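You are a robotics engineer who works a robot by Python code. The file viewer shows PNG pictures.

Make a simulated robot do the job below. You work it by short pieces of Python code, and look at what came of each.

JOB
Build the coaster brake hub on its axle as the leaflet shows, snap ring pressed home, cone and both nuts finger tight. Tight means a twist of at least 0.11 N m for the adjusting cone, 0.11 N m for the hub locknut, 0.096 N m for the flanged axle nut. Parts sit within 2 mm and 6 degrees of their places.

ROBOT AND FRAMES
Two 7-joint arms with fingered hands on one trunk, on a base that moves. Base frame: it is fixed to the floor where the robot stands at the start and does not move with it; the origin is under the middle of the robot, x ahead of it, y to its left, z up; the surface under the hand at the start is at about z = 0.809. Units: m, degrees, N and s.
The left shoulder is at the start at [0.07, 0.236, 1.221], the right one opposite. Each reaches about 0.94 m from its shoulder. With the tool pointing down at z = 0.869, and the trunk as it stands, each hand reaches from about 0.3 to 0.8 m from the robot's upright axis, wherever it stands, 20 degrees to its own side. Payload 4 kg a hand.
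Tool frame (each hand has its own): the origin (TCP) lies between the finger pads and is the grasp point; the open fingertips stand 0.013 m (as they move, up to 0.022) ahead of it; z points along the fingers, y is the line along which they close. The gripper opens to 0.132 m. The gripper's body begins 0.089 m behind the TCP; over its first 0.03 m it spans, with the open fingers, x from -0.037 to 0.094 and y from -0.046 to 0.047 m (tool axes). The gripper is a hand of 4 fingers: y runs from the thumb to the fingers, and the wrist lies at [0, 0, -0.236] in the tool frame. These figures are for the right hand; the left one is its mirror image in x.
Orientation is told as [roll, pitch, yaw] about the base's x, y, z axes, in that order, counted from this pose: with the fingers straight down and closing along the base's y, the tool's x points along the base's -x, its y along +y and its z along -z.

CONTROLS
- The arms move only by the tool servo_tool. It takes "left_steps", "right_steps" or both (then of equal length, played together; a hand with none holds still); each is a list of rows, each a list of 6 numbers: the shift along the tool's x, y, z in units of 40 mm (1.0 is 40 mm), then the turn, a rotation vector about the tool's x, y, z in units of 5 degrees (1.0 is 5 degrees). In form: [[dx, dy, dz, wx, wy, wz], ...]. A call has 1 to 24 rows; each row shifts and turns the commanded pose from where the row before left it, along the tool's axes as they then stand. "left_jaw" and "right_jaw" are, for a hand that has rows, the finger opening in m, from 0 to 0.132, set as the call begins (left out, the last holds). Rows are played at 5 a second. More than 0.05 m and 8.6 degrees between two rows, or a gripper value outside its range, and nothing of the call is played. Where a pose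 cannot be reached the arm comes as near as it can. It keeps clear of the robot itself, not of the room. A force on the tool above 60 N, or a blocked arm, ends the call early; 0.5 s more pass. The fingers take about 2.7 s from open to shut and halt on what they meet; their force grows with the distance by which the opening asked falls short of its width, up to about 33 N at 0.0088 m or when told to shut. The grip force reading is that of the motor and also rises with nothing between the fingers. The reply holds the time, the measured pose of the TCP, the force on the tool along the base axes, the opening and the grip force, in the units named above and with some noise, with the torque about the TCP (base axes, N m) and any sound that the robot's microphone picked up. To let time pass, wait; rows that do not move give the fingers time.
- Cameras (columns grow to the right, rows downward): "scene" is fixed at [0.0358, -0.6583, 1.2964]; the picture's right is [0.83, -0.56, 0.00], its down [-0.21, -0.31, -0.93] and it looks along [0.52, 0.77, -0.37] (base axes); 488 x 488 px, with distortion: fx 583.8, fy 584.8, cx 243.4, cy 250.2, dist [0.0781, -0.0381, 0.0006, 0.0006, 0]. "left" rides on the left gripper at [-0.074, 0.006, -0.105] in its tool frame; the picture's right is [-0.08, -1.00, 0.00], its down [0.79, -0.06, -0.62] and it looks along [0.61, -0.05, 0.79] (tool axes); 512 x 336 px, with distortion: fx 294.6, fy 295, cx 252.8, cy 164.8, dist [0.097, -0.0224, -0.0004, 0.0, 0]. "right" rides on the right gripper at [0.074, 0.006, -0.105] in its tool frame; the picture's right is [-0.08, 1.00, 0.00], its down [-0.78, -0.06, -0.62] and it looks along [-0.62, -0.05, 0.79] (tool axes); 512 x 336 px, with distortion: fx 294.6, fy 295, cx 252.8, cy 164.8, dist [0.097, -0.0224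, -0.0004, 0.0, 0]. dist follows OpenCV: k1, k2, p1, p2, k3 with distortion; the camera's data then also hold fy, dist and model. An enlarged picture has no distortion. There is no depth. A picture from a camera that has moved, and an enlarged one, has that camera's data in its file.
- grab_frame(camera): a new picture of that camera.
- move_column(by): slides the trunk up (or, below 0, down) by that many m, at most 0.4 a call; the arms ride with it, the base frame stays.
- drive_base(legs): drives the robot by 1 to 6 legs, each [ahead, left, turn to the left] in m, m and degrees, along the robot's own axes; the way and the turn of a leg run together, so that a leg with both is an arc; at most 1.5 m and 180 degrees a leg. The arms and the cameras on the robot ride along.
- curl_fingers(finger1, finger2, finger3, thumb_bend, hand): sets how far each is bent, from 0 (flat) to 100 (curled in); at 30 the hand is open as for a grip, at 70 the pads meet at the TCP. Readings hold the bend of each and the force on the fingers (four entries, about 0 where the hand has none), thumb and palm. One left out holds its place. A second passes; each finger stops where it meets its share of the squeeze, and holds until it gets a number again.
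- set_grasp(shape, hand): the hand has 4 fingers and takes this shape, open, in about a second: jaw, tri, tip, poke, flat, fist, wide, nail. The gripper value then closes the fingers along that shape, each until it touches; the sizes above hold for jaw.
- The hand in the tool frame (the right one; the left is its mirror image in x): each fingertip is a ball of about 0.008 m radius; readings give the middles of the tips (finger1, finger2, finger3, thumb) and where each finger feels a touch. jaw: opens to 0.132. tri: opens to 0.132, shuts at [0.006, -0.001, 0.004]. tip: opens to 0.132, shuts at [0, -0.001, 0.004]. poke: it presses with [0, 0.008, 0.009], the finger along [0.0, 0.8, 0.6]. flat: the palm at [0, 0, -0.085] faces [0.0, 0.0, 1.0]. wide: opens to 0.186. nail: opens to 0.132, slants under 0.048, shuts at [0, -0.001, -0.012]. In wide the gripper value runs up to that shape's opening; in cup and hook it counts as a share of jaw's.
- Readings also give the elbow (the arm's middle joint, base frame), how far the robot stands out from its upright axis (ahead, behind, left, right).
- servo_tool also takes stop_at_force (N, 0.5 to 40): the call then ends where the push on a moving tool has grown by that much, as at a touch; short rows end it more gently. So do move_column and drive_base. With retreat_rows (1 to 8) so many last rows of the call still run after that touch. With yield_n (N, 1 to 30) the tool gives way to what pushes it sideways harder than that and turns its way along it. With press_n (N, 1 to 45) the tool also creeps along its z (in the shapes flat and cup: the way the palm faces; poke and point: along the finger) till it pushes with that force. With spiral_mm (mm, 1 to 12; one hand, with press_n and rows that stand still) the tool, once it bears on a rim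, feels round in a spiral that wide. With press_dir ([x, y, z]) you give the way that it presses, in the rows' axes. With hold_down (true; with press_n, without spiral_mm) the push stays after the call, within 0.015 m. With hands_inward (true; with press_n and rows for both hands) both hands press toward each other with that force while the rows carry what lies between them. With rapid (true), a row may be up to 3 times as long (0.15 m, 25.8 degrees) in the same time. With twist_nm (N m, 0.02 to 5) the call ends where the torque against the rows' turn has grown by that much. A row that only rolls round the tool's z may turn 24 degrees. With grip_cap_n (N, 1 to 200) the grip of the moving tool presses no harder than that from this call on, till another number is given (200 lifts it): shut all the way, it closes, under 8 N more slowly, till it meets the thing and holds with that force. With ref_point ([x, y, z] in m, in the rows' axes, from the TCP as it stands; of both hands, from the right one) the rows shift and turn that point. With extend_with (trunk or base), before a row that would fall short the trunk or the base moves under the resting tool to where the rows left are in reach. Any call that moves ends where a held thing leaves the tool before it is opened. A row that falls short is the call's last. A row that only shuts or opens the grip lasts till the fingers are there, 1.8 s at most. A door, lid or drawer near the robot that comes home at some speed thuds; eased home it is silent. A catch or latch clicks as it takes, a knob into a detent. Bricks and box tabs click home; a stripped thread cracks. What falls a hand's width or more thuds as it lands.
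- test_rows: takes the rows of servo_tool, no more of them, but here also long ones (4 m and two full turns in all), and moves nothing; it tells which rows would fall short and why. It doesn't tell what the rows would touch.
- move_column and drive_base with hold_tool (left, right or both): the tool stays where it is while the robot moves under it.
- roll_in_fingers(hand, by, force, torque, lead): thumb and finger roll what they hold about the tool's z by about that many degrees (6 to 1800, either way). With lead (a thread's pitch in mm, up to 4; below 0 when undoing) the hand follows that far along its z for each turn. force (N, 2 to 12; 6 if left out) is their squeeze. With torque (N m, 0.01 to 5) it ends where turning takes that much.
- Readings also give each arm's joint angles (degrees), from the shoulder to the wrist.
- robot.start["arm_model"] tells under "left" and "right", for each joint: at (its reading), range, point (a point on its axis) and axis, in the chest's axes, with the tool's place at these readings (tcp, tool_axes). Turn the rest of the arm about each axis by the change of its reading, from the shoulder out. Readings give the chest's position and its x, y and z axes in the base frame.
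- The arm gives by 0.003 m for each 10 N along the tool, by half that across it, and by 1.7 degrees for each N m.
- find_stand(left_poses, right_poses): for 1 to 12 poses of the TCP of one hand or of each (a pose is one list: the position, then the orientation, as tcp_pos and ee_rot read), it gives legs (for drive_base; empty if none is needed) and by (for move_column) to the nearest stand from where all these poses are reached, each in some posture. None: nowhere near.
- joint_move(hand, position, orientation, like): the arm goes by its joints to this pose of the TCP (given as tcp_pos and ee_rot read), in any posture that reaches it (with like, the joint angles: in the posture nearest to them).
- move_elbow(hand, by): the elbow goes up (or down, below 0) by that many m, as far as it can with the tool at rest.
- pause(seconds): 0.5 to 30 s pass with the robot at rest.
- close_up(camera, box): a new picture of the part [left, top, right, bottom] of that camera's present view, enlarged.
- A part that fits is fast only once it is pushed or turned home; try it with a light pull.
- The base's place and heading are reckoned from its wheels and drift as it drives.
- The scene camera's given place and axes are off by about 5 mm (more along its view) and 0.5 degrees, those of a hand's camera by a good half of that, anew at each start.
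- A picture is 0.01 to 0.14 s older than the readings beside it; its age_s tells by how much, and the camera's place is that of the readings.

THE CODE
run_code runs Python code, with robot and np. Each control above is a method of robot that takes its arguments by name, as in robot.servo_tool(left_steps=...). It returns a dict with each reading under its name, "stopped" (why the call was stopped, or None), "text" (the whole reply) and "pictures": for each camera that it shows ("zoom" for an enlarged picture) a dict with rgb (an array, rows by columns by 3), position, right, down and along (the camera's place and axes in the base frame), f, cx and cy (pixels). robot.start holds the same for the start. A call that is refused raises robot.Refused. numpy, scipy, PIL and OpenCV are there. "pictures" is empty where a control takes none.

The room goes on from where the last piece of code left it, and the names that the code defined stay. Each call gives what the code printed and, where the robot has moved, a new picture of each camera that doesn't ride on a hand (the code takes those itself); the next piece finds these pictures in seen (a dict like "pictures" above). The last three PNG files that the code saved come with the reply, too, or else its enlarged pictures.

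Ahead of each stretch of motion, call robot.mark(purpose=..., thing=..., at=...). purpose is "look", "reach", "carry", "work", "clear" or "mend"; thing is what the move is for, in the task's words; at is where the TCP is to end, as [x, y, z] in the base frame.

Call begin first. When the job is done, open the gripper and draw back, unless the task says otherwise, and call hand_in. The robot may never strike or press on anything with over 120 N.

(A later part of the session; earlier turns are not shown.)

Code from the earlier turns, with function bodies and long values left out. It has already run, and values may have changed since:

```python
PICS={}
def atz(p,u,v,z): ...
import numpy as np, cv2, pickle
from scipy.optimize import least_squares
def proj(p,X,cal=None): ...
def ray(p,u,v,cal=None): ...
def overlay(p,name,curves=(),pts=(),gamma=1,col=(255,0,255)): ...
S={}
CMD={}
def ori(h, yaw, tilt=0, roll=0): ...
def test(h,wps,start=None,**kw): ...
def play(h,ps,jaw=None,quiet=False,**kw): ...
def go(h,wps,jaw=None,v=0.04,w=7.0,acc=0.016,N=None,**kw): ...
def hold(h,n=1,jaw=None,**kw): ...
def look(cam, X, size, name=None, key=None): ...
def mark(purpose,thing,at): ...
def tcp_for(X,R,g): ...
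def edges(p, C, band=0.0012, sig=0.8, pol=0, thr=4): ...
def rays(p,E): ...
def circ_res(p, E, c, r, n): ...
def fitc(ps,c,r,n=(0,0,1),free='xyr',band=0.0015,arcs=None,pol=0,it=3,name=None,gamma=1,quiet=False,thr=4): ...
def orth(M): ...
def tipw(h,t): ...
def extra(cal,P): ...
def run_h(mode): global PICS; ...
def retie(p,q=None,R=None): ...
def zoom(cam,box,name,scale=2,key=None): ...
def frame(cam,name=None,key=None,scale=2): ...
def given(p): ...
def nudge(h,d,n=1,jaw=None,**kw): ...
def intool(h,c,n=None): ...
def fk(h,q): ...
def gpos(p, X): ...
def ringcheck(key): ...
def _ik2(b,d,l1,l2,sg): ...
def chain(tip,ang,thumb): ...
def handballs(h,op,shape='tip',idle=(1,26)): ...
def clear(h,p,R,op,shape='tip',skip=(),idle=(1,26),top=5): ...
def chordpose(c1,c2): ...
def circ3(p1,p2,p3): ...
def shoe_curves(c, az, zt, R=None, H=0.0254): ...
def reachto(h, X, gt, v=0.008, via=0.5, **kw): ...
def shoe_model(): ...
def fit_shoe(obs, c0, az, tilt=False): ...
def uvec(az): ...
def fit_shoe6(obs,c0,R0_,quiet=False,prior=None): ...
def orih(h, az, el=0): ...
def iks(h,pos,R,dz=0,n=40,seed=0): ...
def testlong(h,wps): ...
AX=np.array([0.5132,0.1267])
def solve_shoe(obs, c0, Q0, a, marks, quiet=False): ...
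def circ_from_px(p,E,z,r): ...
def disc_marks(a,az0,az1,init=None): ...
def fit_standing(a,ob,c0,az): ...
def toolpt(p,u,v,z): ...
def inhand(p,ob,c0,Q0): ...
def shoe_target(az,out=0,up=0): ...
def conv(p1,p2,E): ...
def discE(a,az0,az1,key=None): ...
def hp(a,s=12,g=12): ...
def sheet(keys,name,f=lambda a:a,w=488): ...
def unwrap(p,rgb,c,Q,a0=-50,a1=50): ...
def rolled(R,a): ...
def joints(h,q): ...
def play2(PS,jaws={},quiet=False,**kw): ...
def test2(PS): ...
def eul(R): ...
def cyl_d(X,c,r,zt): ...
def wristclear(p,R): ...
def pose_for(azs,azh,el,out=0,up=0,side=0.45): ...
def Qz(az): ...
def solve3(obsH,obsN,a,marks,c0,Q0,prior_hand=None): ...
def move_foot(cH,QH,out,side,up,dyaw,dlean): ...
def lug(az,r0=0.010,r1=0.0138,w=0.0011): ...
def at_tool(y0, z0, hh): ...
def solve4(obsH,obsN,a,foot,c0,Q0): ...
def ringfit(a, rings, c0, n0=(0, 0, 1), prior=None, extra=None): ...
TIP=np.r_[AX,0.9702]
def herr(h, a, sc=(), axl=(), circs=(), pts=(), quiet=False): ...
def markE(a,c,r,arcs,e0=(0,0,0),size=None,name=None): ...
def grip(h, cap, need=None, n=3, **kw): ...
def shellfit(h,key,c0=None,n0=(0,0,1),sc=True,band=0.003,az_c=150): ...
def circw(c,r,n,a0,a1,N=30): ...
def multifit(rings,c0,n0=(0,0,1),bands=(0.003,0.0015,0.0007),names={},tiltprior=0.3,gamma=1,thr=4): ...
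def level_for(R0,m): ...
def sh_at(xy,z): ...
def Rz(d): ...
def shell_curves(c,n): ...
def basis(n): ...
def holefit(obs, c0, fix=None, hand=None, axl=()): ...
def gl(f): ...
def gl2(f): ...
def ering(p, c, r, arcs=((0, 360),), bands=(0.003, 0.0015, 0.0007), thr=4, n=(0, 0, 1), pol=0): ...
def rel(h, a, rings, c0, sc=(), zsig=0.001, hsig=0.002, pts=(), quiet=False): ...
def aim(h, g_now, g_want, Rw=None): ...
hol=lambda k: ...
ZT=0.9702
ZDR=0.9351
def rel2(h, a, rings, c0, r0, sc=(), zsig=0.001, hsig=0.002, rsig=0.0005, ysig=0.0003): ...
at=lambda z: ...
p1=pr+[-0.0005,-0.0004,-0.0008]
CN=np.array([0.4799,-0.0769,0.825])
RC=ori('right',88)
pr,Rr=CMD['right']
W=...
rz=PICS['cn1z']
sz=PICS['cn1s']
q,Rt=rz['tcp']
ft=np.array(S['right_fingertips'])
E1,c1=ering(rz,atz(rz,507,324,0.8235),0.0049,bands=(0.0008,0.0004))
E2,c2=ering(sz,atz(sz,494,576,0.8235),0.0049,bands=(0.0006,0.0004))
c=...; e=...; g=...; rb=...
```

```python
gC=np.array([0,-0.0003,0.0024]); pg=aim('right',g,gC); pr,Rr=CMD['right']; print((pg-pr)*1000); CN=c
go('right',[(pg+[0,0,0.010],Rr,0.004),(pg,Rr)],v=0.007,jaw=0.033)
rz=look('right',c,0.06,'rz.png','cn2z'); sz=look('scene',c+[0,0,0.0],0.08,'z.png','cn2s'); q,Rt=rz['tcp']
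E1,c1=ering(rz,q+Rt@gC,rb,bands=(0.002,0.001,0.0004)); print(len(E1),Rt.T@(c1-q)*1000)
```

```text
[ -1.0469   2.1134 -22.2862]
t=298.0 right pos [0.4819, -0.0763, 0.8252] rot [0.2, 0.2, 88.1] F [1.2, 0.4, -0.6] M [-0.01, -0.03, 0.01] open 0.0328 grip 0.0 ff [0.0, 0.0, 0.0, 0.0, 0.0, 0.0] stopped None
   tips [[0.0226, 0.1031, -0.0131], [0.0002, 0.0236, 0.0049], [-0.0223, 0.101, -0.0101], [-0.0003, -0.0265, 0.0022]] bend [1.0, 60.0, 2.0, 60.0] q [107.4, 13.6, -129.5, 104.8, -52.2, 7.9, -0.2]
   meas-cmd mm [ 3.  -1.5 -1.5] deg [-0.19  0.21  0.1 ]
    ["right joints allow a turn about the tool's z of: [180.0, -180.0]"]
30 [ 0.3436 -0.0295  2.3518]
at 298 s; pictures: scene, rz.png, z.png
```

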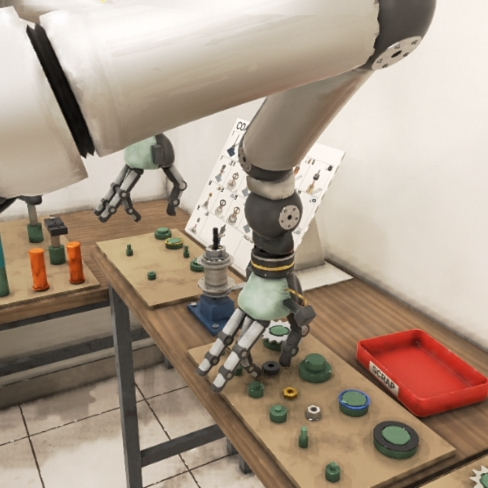

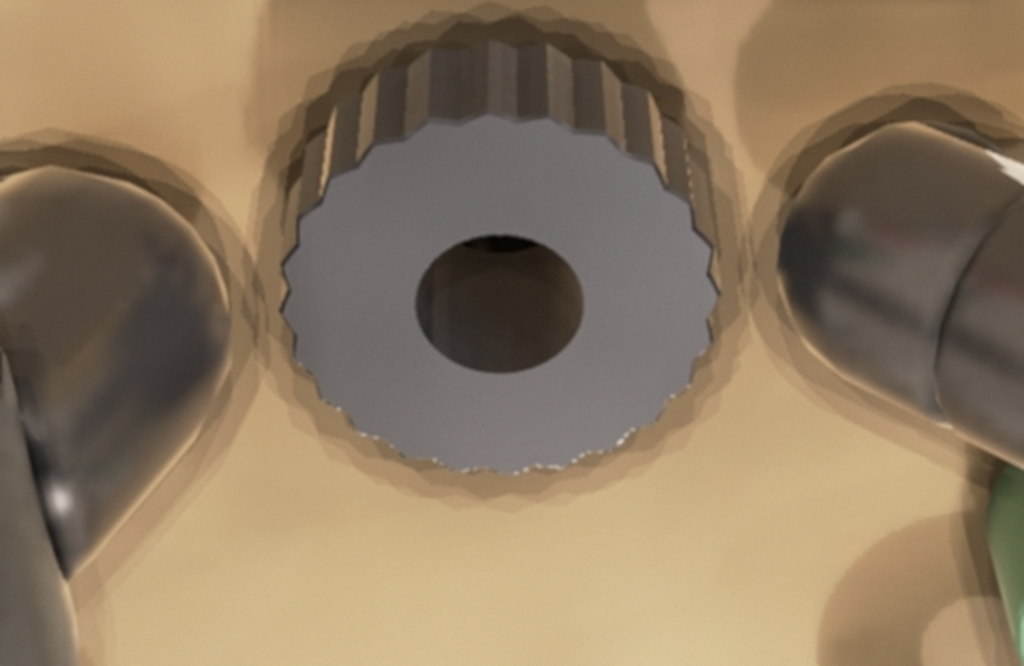

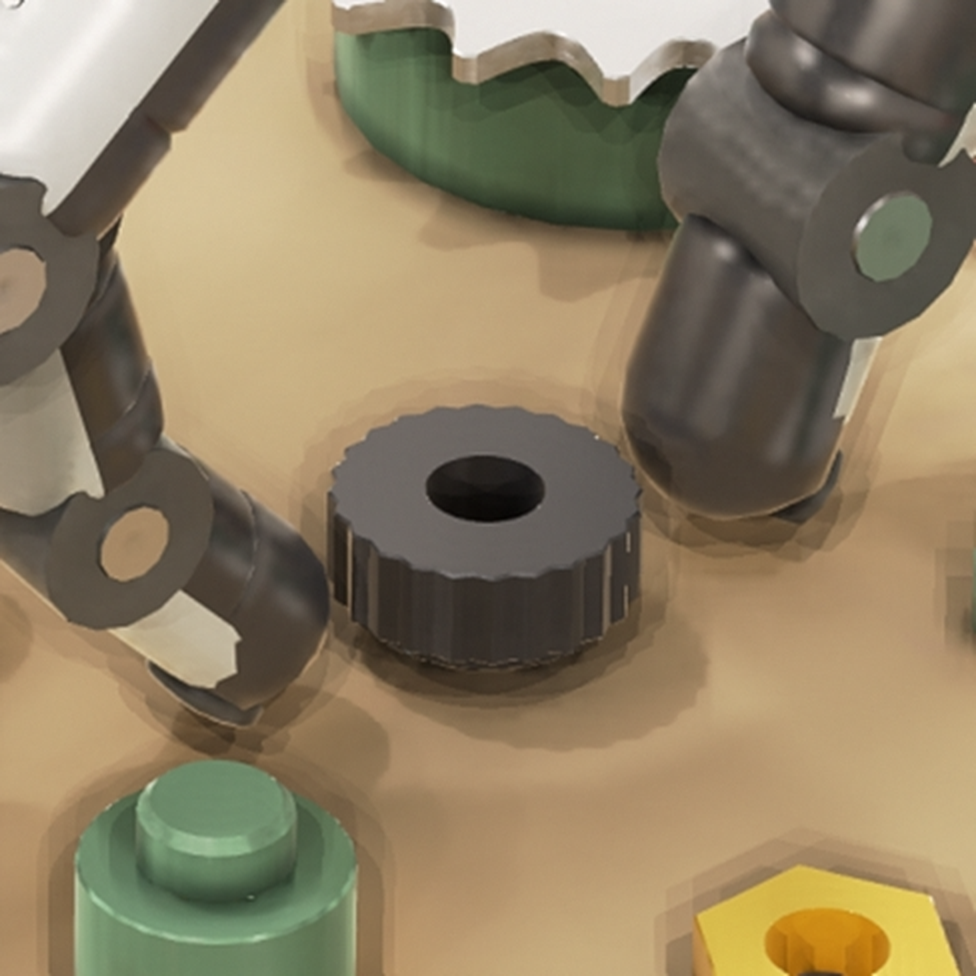

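```python
pr,Rr=CMD['right']; p1=pr+[0,0,-0.001]
play('right',[(p1,Rr)]*3,jaw=0.0,grip_cap_n=7)
ff=S['right_finger forces']
if not(ff[1]>4 and ff[4]>4): hold('right',3)
print(S.get('right_touch'))
rz=look('right',c,0.06,'rz.png','cn3z'); sz=look('scene',c+[0,0,0.0],0.08,'z.png','cn3s'); q,Rt=rz['tcp']
E1,c1=ering(rz,q+Rt@gC,rb,bands=(0.002,0.001,0.0004)); print(len(E1),Rt.T@(c1-q)*1000)
```

```text
t=299.1 right pos [0.482, -0.0754, 0.8247] rot [0.2, 0.2, 88.1] F [-0.2, 0.6, 0.2] M [0.01, 0.01, 0.02] open 0.021 grip 7.1 ff [0.0, 4.4, 0.0, 0.1, 4.2, 0.0] stopped None
   tips [[0.0231, 0.0999, -0.01], [0.0002, 0.0177, 0.0053], [-0.023, 0.0974, -0.0069], [-0.0004, -0.0207, 0.0042]] bend [3.0, 64.0, 6.0, 63.0] q [107.3, 13.6, -129.6, 104.7, -52.1, 7.8, -0.3]
   meas-cmd mm [ 3.1 -0.6 -1. ] deg [-0.19  0.21  0.1 ]
    ["right joints allow a turn about the tool's z of: [180.0, -180.0]"]
[None, [0.0007, 0.012, 0.0046], None, [0.001, -0.0134, 0.0038]]
30 [ 0.5876 -0.3715  1.7032]
at 299 s; pictures: scene, rz.png, z.png
```

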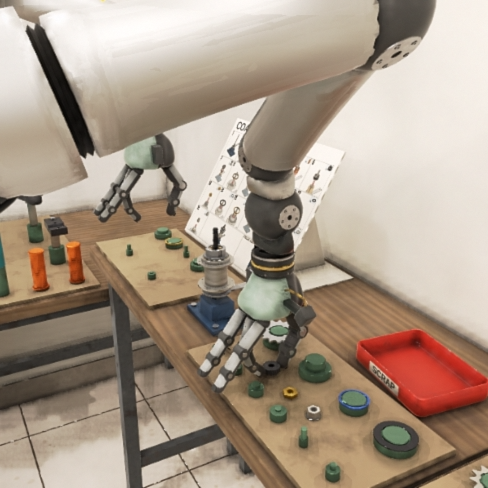

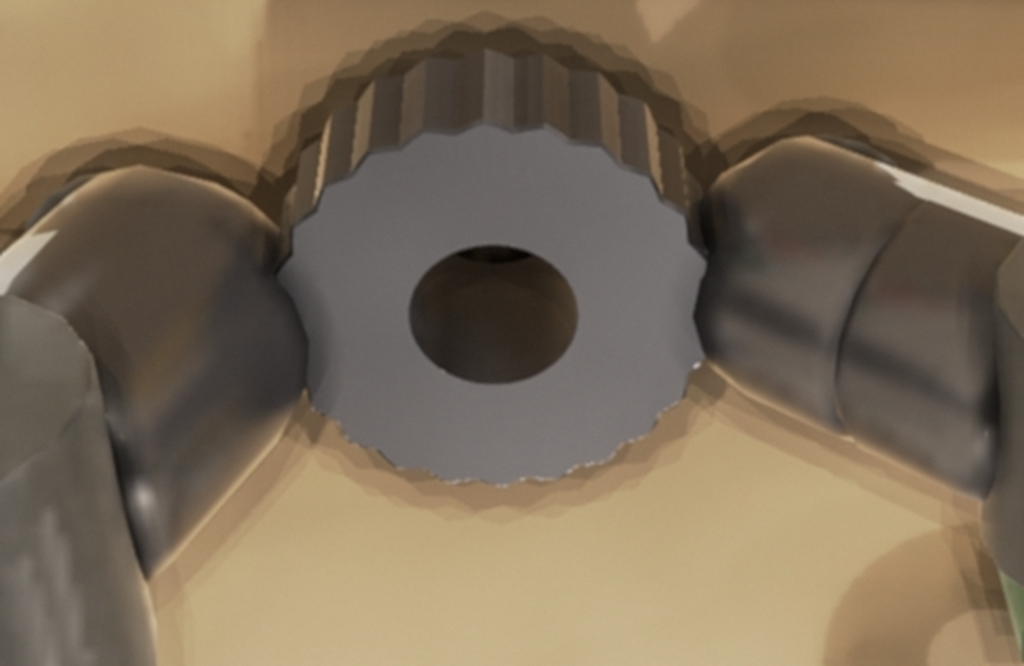

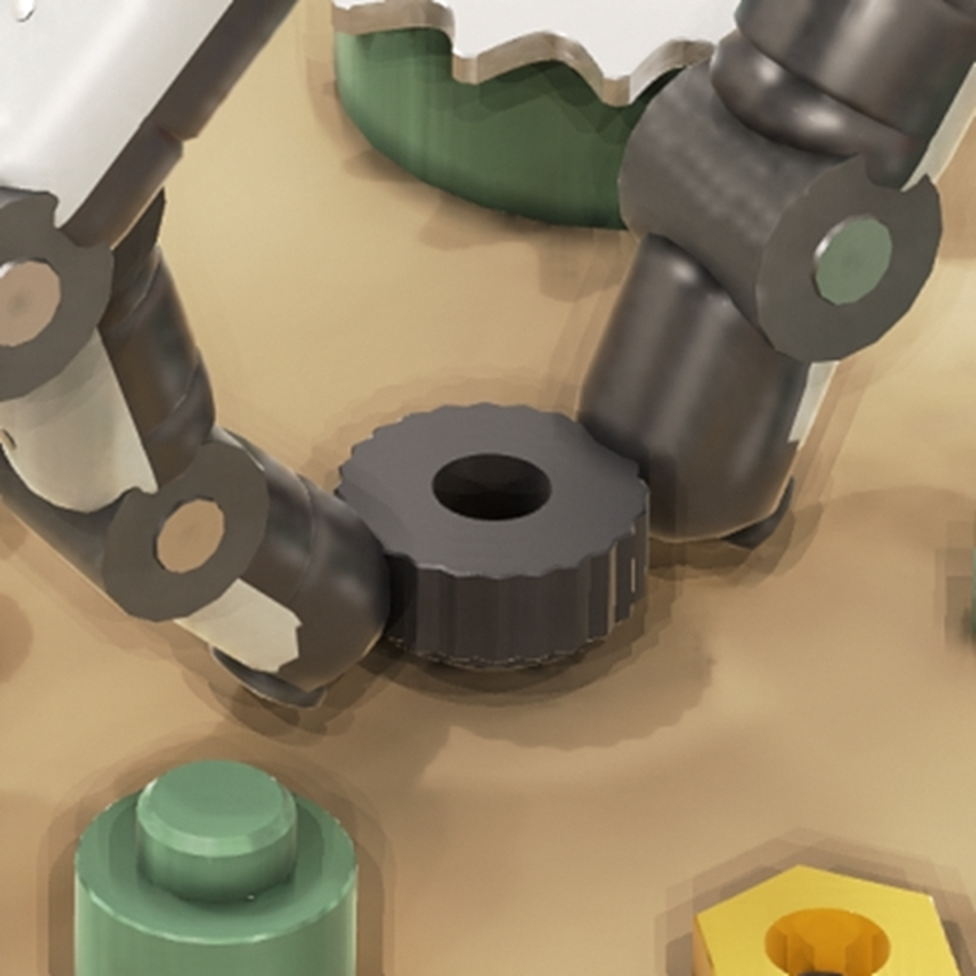

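```python
pr,Rr=CMD['right']; gC=np.array([0.0005,-0.0004,0.0017]); HC=0.013
at=lambda z:tcp_for(np.r_[AX,z],RC,gC)
mark('carry','adjusting cone',at(ZT+HC-0.002))
W=[(pr+[0,0,0.03],Rr,0.012),(np.array([0.488,-0.02,0.925]),RC,0.05),(np.array([0.506,0.08,1.003]),RC,0.03),(at(0.998),RC,0.004),(at(ZT+HC+0.0055),RC)]
t=test('right',W)
if 'every row' in t['text']:
    go('right',W,acc=0.012)
    rz=look('right',np.r_[AX,0.965],0.075,'rz.png','cn4z'); sz=look('scene',np.r_[AX,0.975],0.07,'z.png','cn4s')
```

```text
every row is in reach
right fingertips at the last pose, as now bent (base frame): [[0.412, 0.108, 0.998], [0.495, 0.128, 0.983], [0.417, 0.154, 0.995], [0.534, 0.127, 0.985]]
t=302.1 right pos [0.5134, 0.1281, 0.9872] rot [0.1, -0.1, 88.1] F [-0.1, 0.7, -0.7] M [-0.07, 0.01, 0.0] open 0.02 grip 7.1 ff [0.0, 5.2, 0.1, 0.1, 5.2, 0.1] stopped None
   tips [[0.023, 0.0818, 0.0013], [0.0, 0.0172, 0.0059], [-0.0229, 0.0787, 0.0047], [-0.0002, -0.019, 0.003]] bend [22.0, 64.0, 26.0, 64.0] q [118.4, -13.5, -116.3, 74.7, -64.4, 34.9, 1.7]
   meas-cmd mm [ 0.6  0.9 -3.2] deg [0.1 0.1 0.1]
    ["right joints allow a turn about the tool's z of: [180.0, -80.0]"]
at 302 s; pictures: scene, rz.png, z.png
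```

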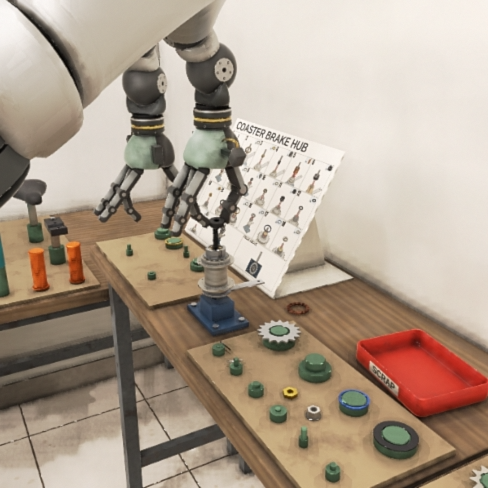

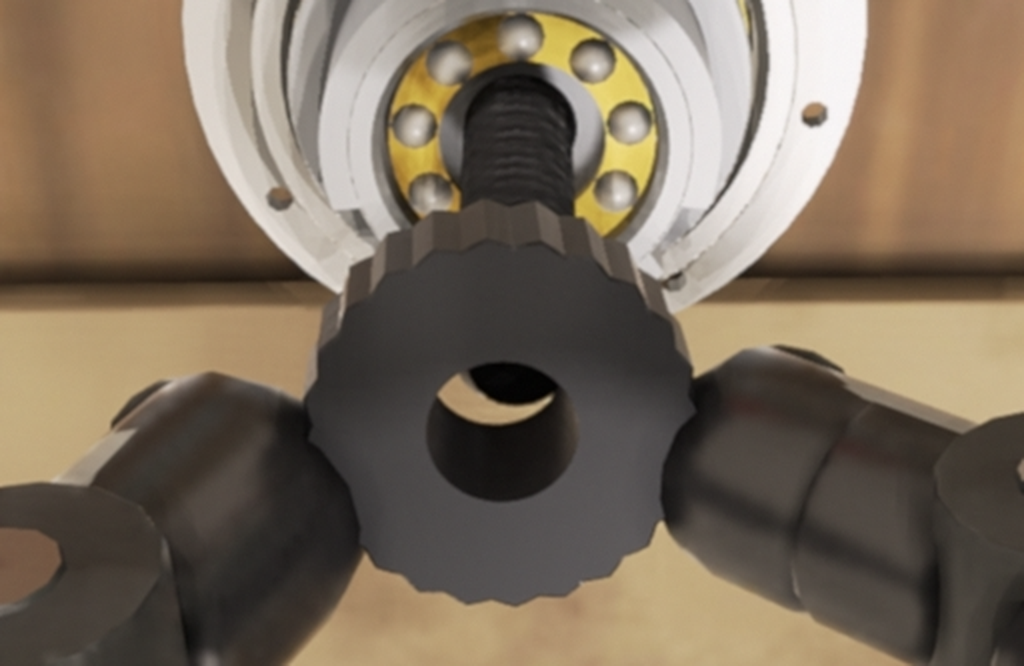

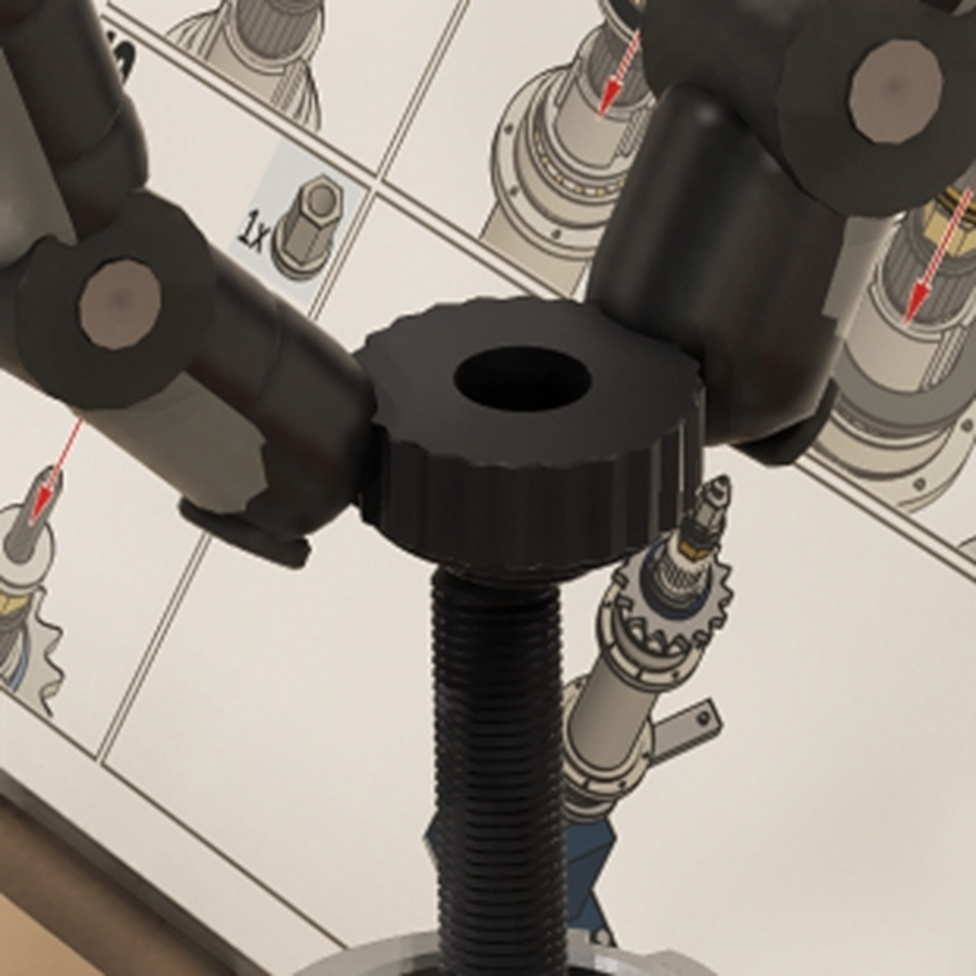

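```python
rz=PICS['cn4z']; sz=PICS['cn4s']; q,Rt=rz['tcp']
E1,c1=ering(rz,q+Rt@gC,rb,arcs=[(0,360)],bands=(0.002,0.001,0.0005),n=(0,-0.12,1)); g1=Rt.T@(c1-q); print(g1*1000)
DRC=np.array([0.5128,0.1269,ZDR])
print([proj(rz,hol(k)).round() for k in range(8)])
e=herr('right',rz,sc=[(sz,g1,523,379)],axl=[(517,195),(521,110)],pts=[(hol(3),814,114),(hol(0),279,198),(hol(2),671,281)])
top=[(502,362),(427,432),(500,501),(577,430),(449,383),(556,384),(448,481),(554,480)]
bot=[(438,396),(455,414),(475,422),(497,425),(520,422),(540,412),(554,398)]
stp_=[(454,379),(523,346),(592,379),(523,412),(475,356),(571,356),(475,402),(571,402)]
sout=[(520,296),(440,307),(600,305),(500,467),(420,452),(600,459),(660,436),(700,385)]
rout=[(500,240),(495,604),(410,260),(590,257),(410,583),(612,575),(342,310),(665,315)]
c,n,v=ringfit(rz,[(rz,top,rb,0),(rz,bot,rb,HC),(sz,stp_,rb,0),(sz,sout,0.0127,0),(rz,rout,0.0127,0)],c1+e,n0=(0,-0.1,1),prior=0.1)
print('top',(c-TIP)*1000,'bottom',(c-n*HC-TIP)*1000,'tilt',np.degrees(np.arccos(n[2])))
cv=[circw(c,rb,n,0,360,36),circw(c,0.0128,n,0,360,72),circw(c-n*0.0083,0.0128,n,0,360,72),circw(c-n*HC,rb,n,0,360,36),circw(TIP,0.0035,(0,0,1),0,360,24)]
overlay(rz,'o1.png',cv,gamma=0.7); overlay(sz,'o2.png',cv,gamma=0.6)
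```

```text
[ 4.1569  0.5279 -2.1334]
[array([272., 201.]), array([454., 314.]), array([665., 282.]), array([806., 118.]), array([ 788., -109.]), array([ 592., -260.]), array([ 342., -216.]), array([214., -13.])]
hand err [ 0.9  2.7 -5.3] res [-1.89 -0.45  0.15 -0.25] 1.89
centre [0.5137 0.1224 0.9846] n [-0.067 -0.147  0.987] r,d [(np.float64(4.9), 0), (np.float64(4.9), 13.0), (np.float64(4.9), 0), (12.7, 0), (12.7, 0)] res 0.83
top [ 0.4589 -4.3137 14.4299] bottom [ 1.3289 -2.4068  1.6   ] tilt 9.278367562294076
at 302 s; pictures: o1.png, o2.png
```

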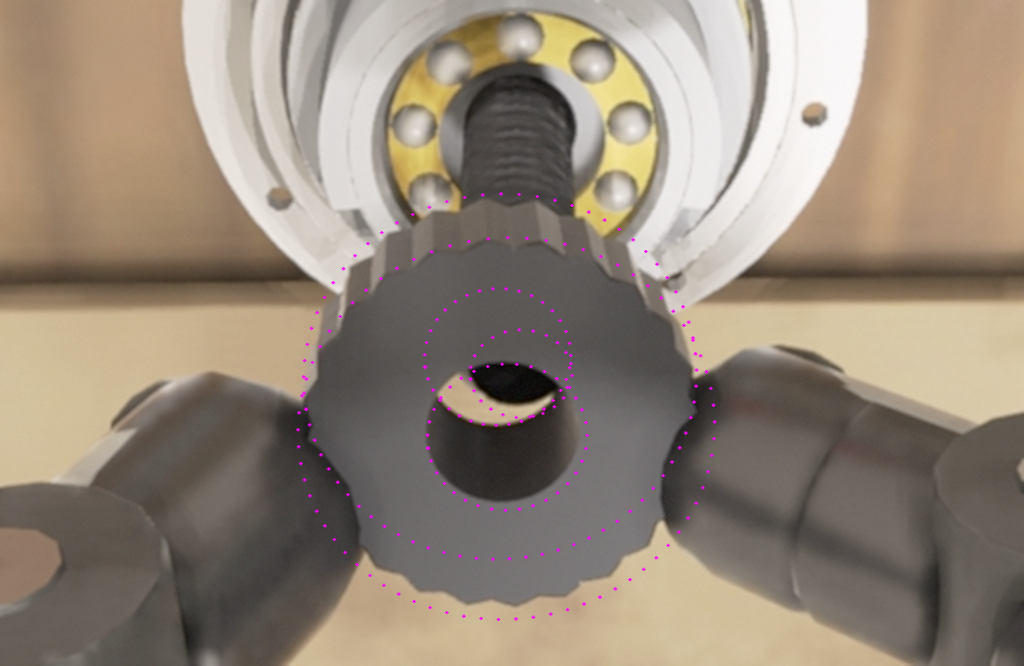

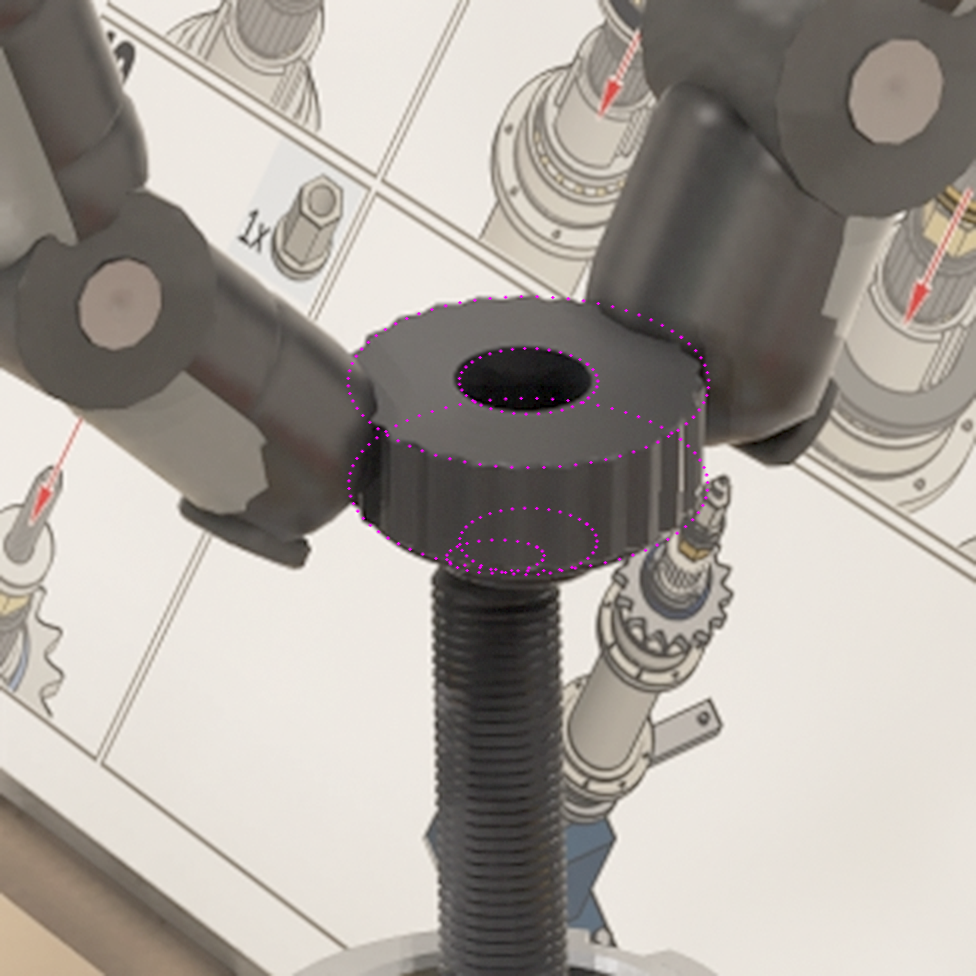

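```python
def joint(a,rings,c0,n0=(0,0,1),pts=(),circs=(),axl=(),ppts=(),hs=0.1,prior=0.1,quiet=False):
    # part pose (centre of top, normal) and hand error together. rings=(pic,pixels,r,depth); pts=(X,u,v) known in a; circs=(pixels,c,r) known in a
    # ppts=(pic,depth on the part's axis,u,v)
    hp=[p for p in [a]+[r[0] for r in rings] if p['cam']==a['cam']]
    def un(x):
        n=np.array(n0,float)+[x[3],x[4],0]; return np.array(c0)+x[:3]/1000,n/np.linalg.norm(n)
    def f(x):
        for p in hp: p['dp']=np.r_[0,0,0,x[5:]/1000]
        c,n=un(x); r=[circ_res(p,np.array(E,float),c-n*d,rr,n)*1000*np.sqrt(min(1,10/len(E))) for p,E,rr,d in rings]
        for X,u,v in pts: r.append((proj(a,X)-[u,v])*np.linalg.norm(X-a['position'])/(a['f']*a['scale'])*1000*0.6)
        for p,d,u,v in ppts: X=c-n*d; r.append((proj(p,X)-[u,v])*np.linalg.norm(X-p['position'])/(p['f']*p['scale'])*1000)
        for E,cc,rr in circs: r.append(circ_res(a,np.array(E,float),cc,rr,(0,0,1))*1000*np.sqrt(min(1,6/len(E))))
        for u,v in axl:
            o,d=ray(a,u,v); m=np.array([-d[1],d[0]])/np.linalg.norm(d[:2]); r.append([1000*m@(AX-o[:2])])
        r+= [x[5:]*hs,x[3:5]*prior,x[:3]*0.002]; return np.concatenate(r)
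    s=least_squares(f,np.zeros(8),loss='soft_l1',f_scale=0.15); f(s.x); c,n=un(s.x); e=s.x[5:]/1000; q,Rt=a['tcp']
    g=Rt.T@(c-q-e); m=Rt.T@n
    if not quiet: print('top-TIP',((c-TIP)*1000).round(1),'n',n.round(3),'tilt %.1f'%np.degrees(np.arccos(n[2])),'hand',s.x[5:].round(1),'in tool',(g*1000).round(1),m.round(3),'maxres',np.abs(s.fun).max().round(2))
    return c,n,g,m,e
tiparc=[(474,385),(490,398),(515,404),(540,399),(556,388)]
c,n,g,m,e=joint(rz,[(rz,top,rb,0),(rz,bot,rb,HC),(sz,stp_,rb,0),(sz,sout,0.0127,0),(rz,rout,0.0127,0)],c,n,pts=[(hol(3),814,114),(hol(0),279,198),(hol(2),671,281)],circs=[(tiparc,TIP,0.0035)],axl=[(517,195),(521,110)])
print('bottom',(c-n*HC-TIP)*1000)
cv=[circw(c,rb,n,0,360,36),circw(c,0.0128,n,0,360,72),circw(c-n*0.0083,0.0128,n,0,360,72),circw(c-n*HC,rb,n,0,360,36),circw(TIP,0.0035,(0,0,1),0,360,24),circw(DRC,0.0148,(0,0,1),0,360,48)]
overlay(rz,'o1.png',cv,gamma=0.7); overlay(sz,'o2.png',cv,gamma=0.6)
```

```text
top-TIP [ 0.6 -3.5 14.2] n [-0.056 -0.169  0.984] tilt 10.2 hand [ 0.5  0.7 -0.5] in tool [ 5.6 -0.1  2.3] [ 0.169  0.052 -0.984] maxres 0.47
bottom [ 1.3193 -1.2834  1.4254]
at 302 s; pictures: o1.png, o2.png
```

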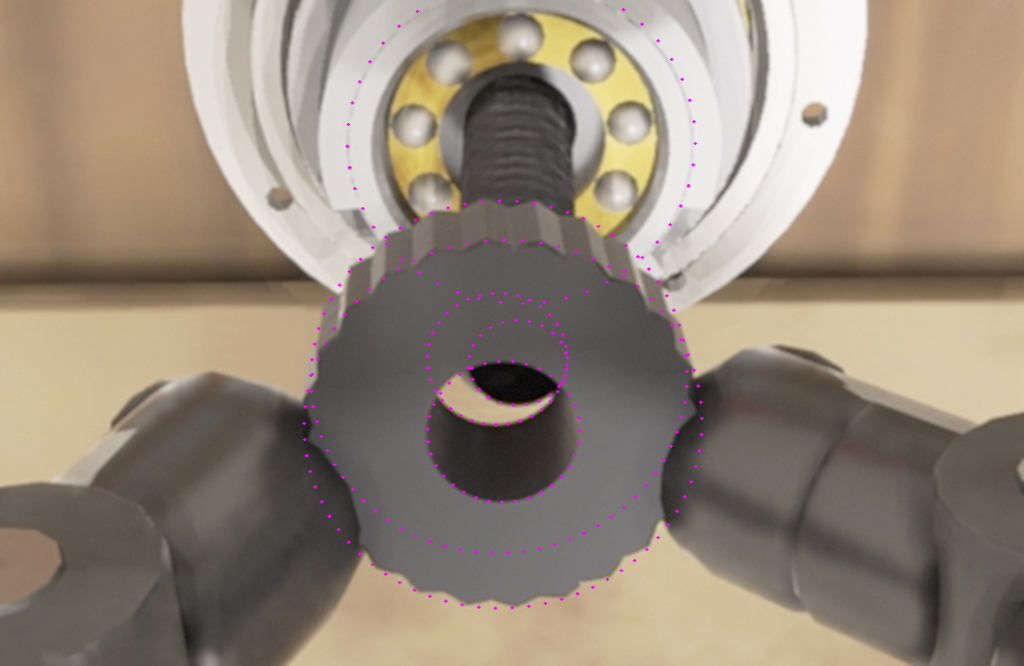

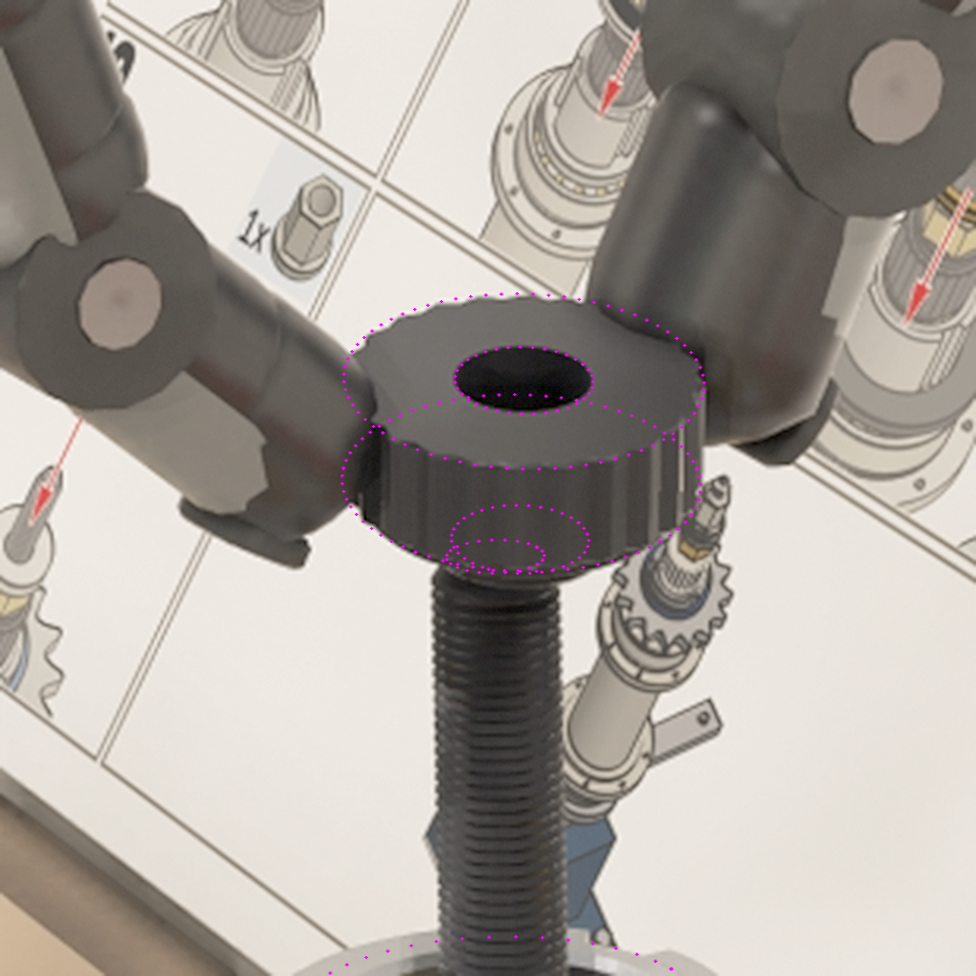

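```python
pr,Rr=CMD['right']; p1=pr+[-0.0012,0.0014,0]
play('right',[(p1-[0,0,d],Rr) for d in (0.0,0.0015,0.003,0.0045,0.006)],stop_at_force=2.5)
rz=look('right',np.r_[AX,0.965],0.075,'rz.png','cn5z'); sz=look('scene',np.r_[AX,0.975],0.07,'z.png','cn5s'); print(S.get('heard'))
```

```text
t=304.2 right pos [0.5118, 0.1289, 0.982] rot [-0.2, -0.1, 88.1] F [1.3, 0.8, 0.3] M [-0.01, -0.04, 0.01] open 0.0204 grip 7.1 ff [0.0, 5.1, 0.0, 0.0, 7.2, 0.0] stopped None
   tips [[0.023, 0.0818, 0.0013], [0.0, 0.0172, 0.0059], [-0.0229, 0.0787, 0.0047], [-0.0002, -0.019, 0.003]] bend [22.0, 65.0, 26.0, 64.0] q [118.1, -13.4, -116.1, 75.4, -64.3, 34.0, 2.3]
   meas-cmd mm [ 0.2  0.3 -2.4] deg [ 0.09 -0.2   0.1 ]
    ["right joints allow a turn about the tool's z of: [180.0, -80.0]"]
None
at 304 s; pictures: scene, rz.png, z.png
```

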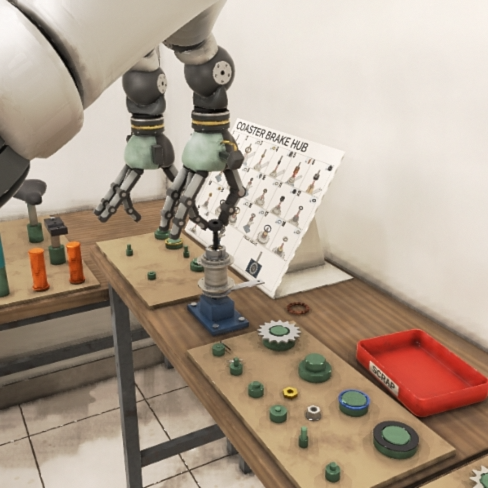

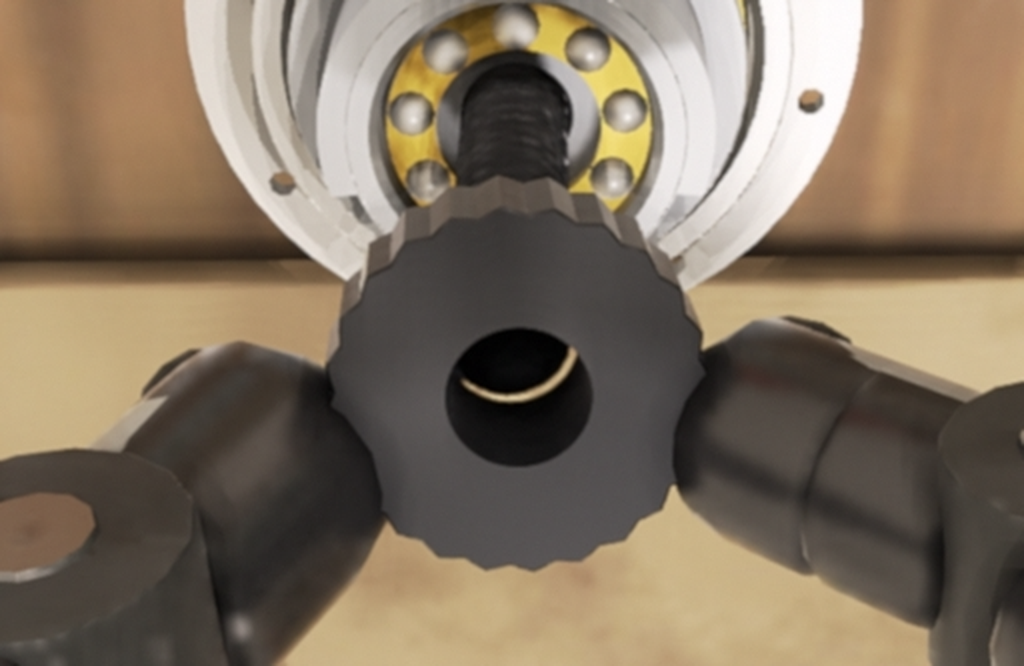

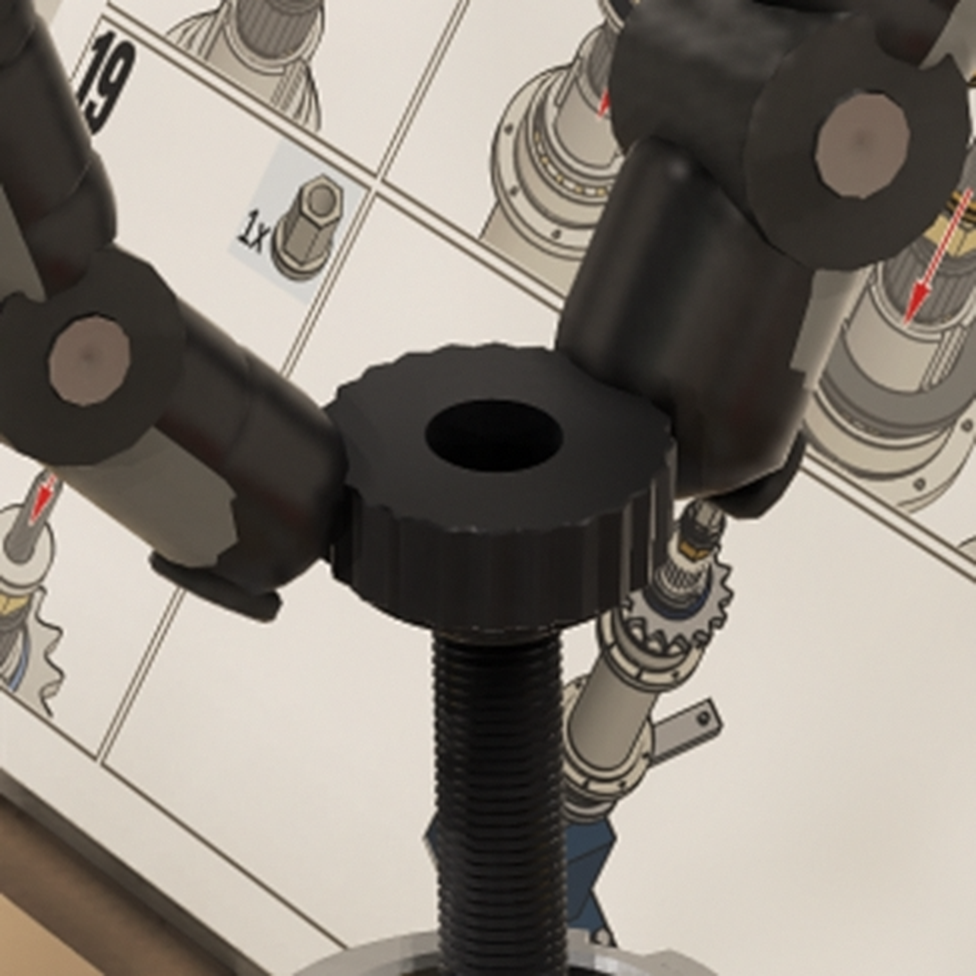

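```python
def cone_fit(rz,sz,c0,n0,pts=(),circs=(),axl=(),it=(0.0012,0.0006,0.0004),rb=rb,ro=0.0127,extra=(),sarc=((20,120),(200,330)),rarc=None):
    c,n=np.array(c0),np.array(n0); az=eul(rz['tcp'][1])[2]
    rarc=rarc or ((az-50,az+50),(az+130,az+230))
    for bd in it:
        R_=[]
        for p,r,arcs,b in ((rz,rb,((0,360),),bd),(sz,rb,((0,360),),bd),(rz,ro,rarc,max(bd,0.0008)),(sz,ro,sarc,max(bd,0.0008))):
            px=[edges(p,circw(c,r,n,a0,a1),b,thr=2)[0] for a0,a1 in arcs]; px=[x for x in px if len(x)]
            if px: R_.append((p,np.vstack(px),r,0))
        c,n,g,m,e=joint(rz,R_+list(extra),c,n,pts=pts,circs=circs,axl=axl,quiet=bd!=it[-1])
    return c,n,g,m,e
rz=PICS['cn5z']; sz=PICS['cn5s']
top=[(519,328),(446,398),(519,466),(593,397),(468,348),(571,348),(467,446),(571,446)]
stp_=[(425,435),(494,400),(563,435),(494,471),(445,410),(543,410),(445,460),(543,460)]
sout=[(490,344),(410,354),(555,351),(480,532),(400,518),(580,522),(640,492),(672,435)]
rout=[(520,210),(515,568),(430,230),(610,228),(428,548),(625,540),(360,285),(683,290)]
bot=[(462,384),(480,398),(510,403),(545,395),(566,378),(577,355)]
c,n,g,m,e=joint(rz,[(rz,top,rb,0),(rz,bot,rb,HC),(sz,stp_,rb,0),(sz,sout,0.0127,0),(rz,rout,0.0127,0)],c-[0,0,0.005],n,pts=[(hol(3),811,101),(hol(0),283,183)],axl=[(513,175),(517,100)])
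print('bottom',(c-n*HC-TIP)*1000)
cv=[circw(c,rb,n,0,360,36),circw(c,0.0128,n,0,360,72),circw(c-n*0.0083,0.0128,n,0,360,72),circw(c-n*HC,rb,n,0,360,36),circw(TIP,0.0035,(0,0,1),0,360,24)]
overlay(rz,'o1.png',cv,gamma=0.6); overlay(sz,'o2.png',cv,gamma=0.6)
```

```text
top-TIP [-1.3 -2.5 10. ] n [-0.078 -0.218  0.973] tilt 13.4 hand [-0.1  1.   0.8] in tool [ 5.6 -0.4  2.6] [ 0.219  0.067 -0.973] maxres 0.32
bottom [-0.262   0.3814 -2.6001]
at 304 s; pictures: o1.png, o2.png
```

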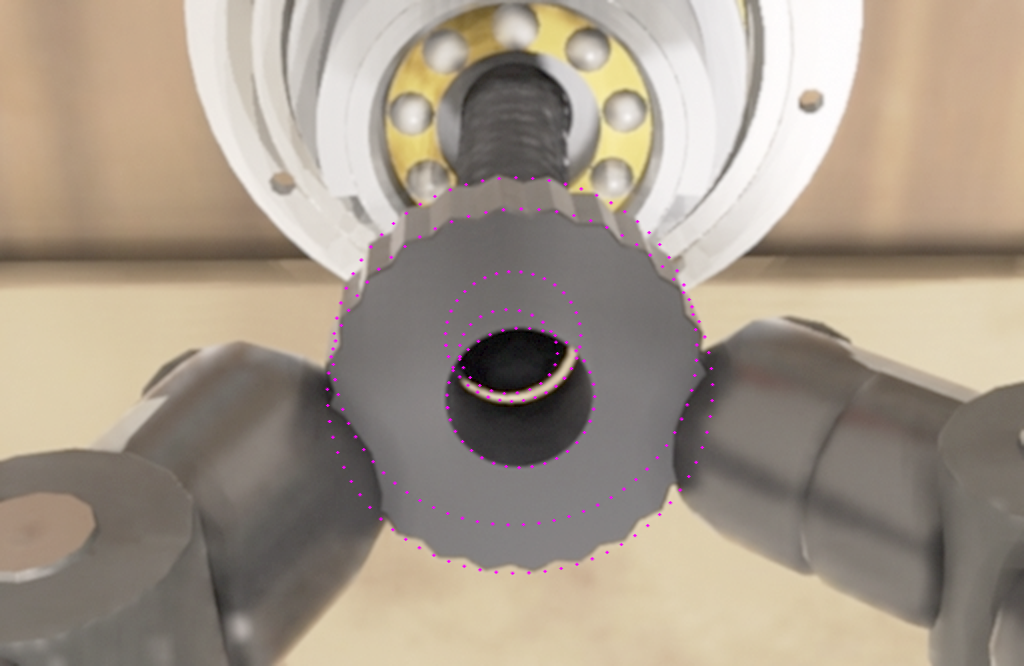

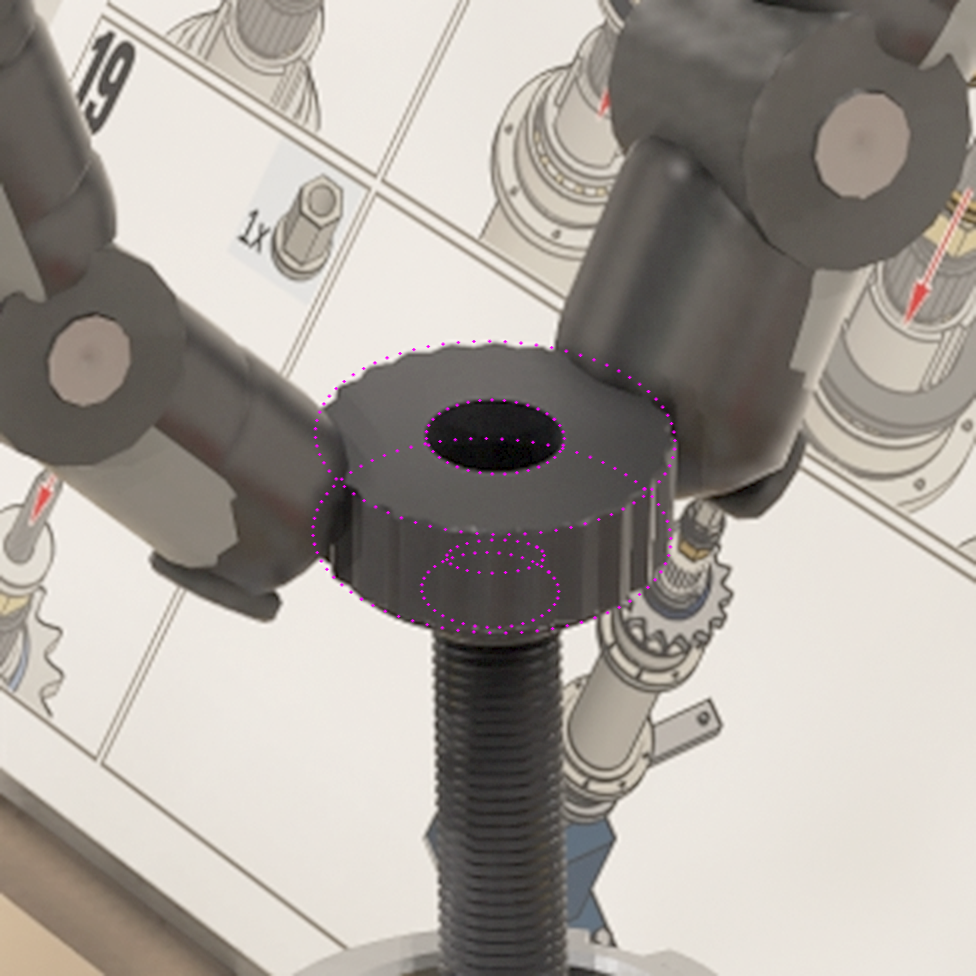

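```python
mark('mend','adjusting cone',CMD['right'][0]+[0.0012,0.0026,-0.004])
pr,Rr=CMD['right']
play('right',[(pr+np.array(d)/1000,Rr) for d in ((0.6,1.3,-0.5),(1.3,2.6,-1.2),(1.4,2.8,-2.4),(1.4,2.8,-3.6),(1.4,2.8,-4.8))],stop_at_force=4)
rz=look('right',np.r_[AX,0.965],0.075,'rz.png','cn6z'); sz=look('scene',np.r_[AX,0.975],0.07,'z.png','cn6s'); print(S.get('heard'))
```

```text
t=305.7 right pos [0.513, 0.1309, 0.9786] rot [-0.1, -0.1, 88.1] F [-0.9, -0.1, 0.1] M [-0.01, -0.01, 0.02] open 0.0196 grip 3.6 ff [0.0, 3.6, 0.1, 0.1, 2.7, 0.0] stopped None
   tips [[0.023, 0.0818, 0.0013], [0.0003, 0.0177, 0.0055], [-0.0221, 0.0797, 0.0027], [-0.0002, -0.019, 0.003]] bend [23.0, 64.0, 25.0, 64.0] q [117.4, -14.1, -116.7, 74.2, -64.1, 34.1, 1.9]
   meas-cmd mm [-0.  -0.5 -1. ] deg [ 0.1 -0.1  0.1]
    ["right joints allow a turn about the tool's z of: [180.0, -80.0]"]
None
at 306 s; pictures: scene, rz.png, z.png
```

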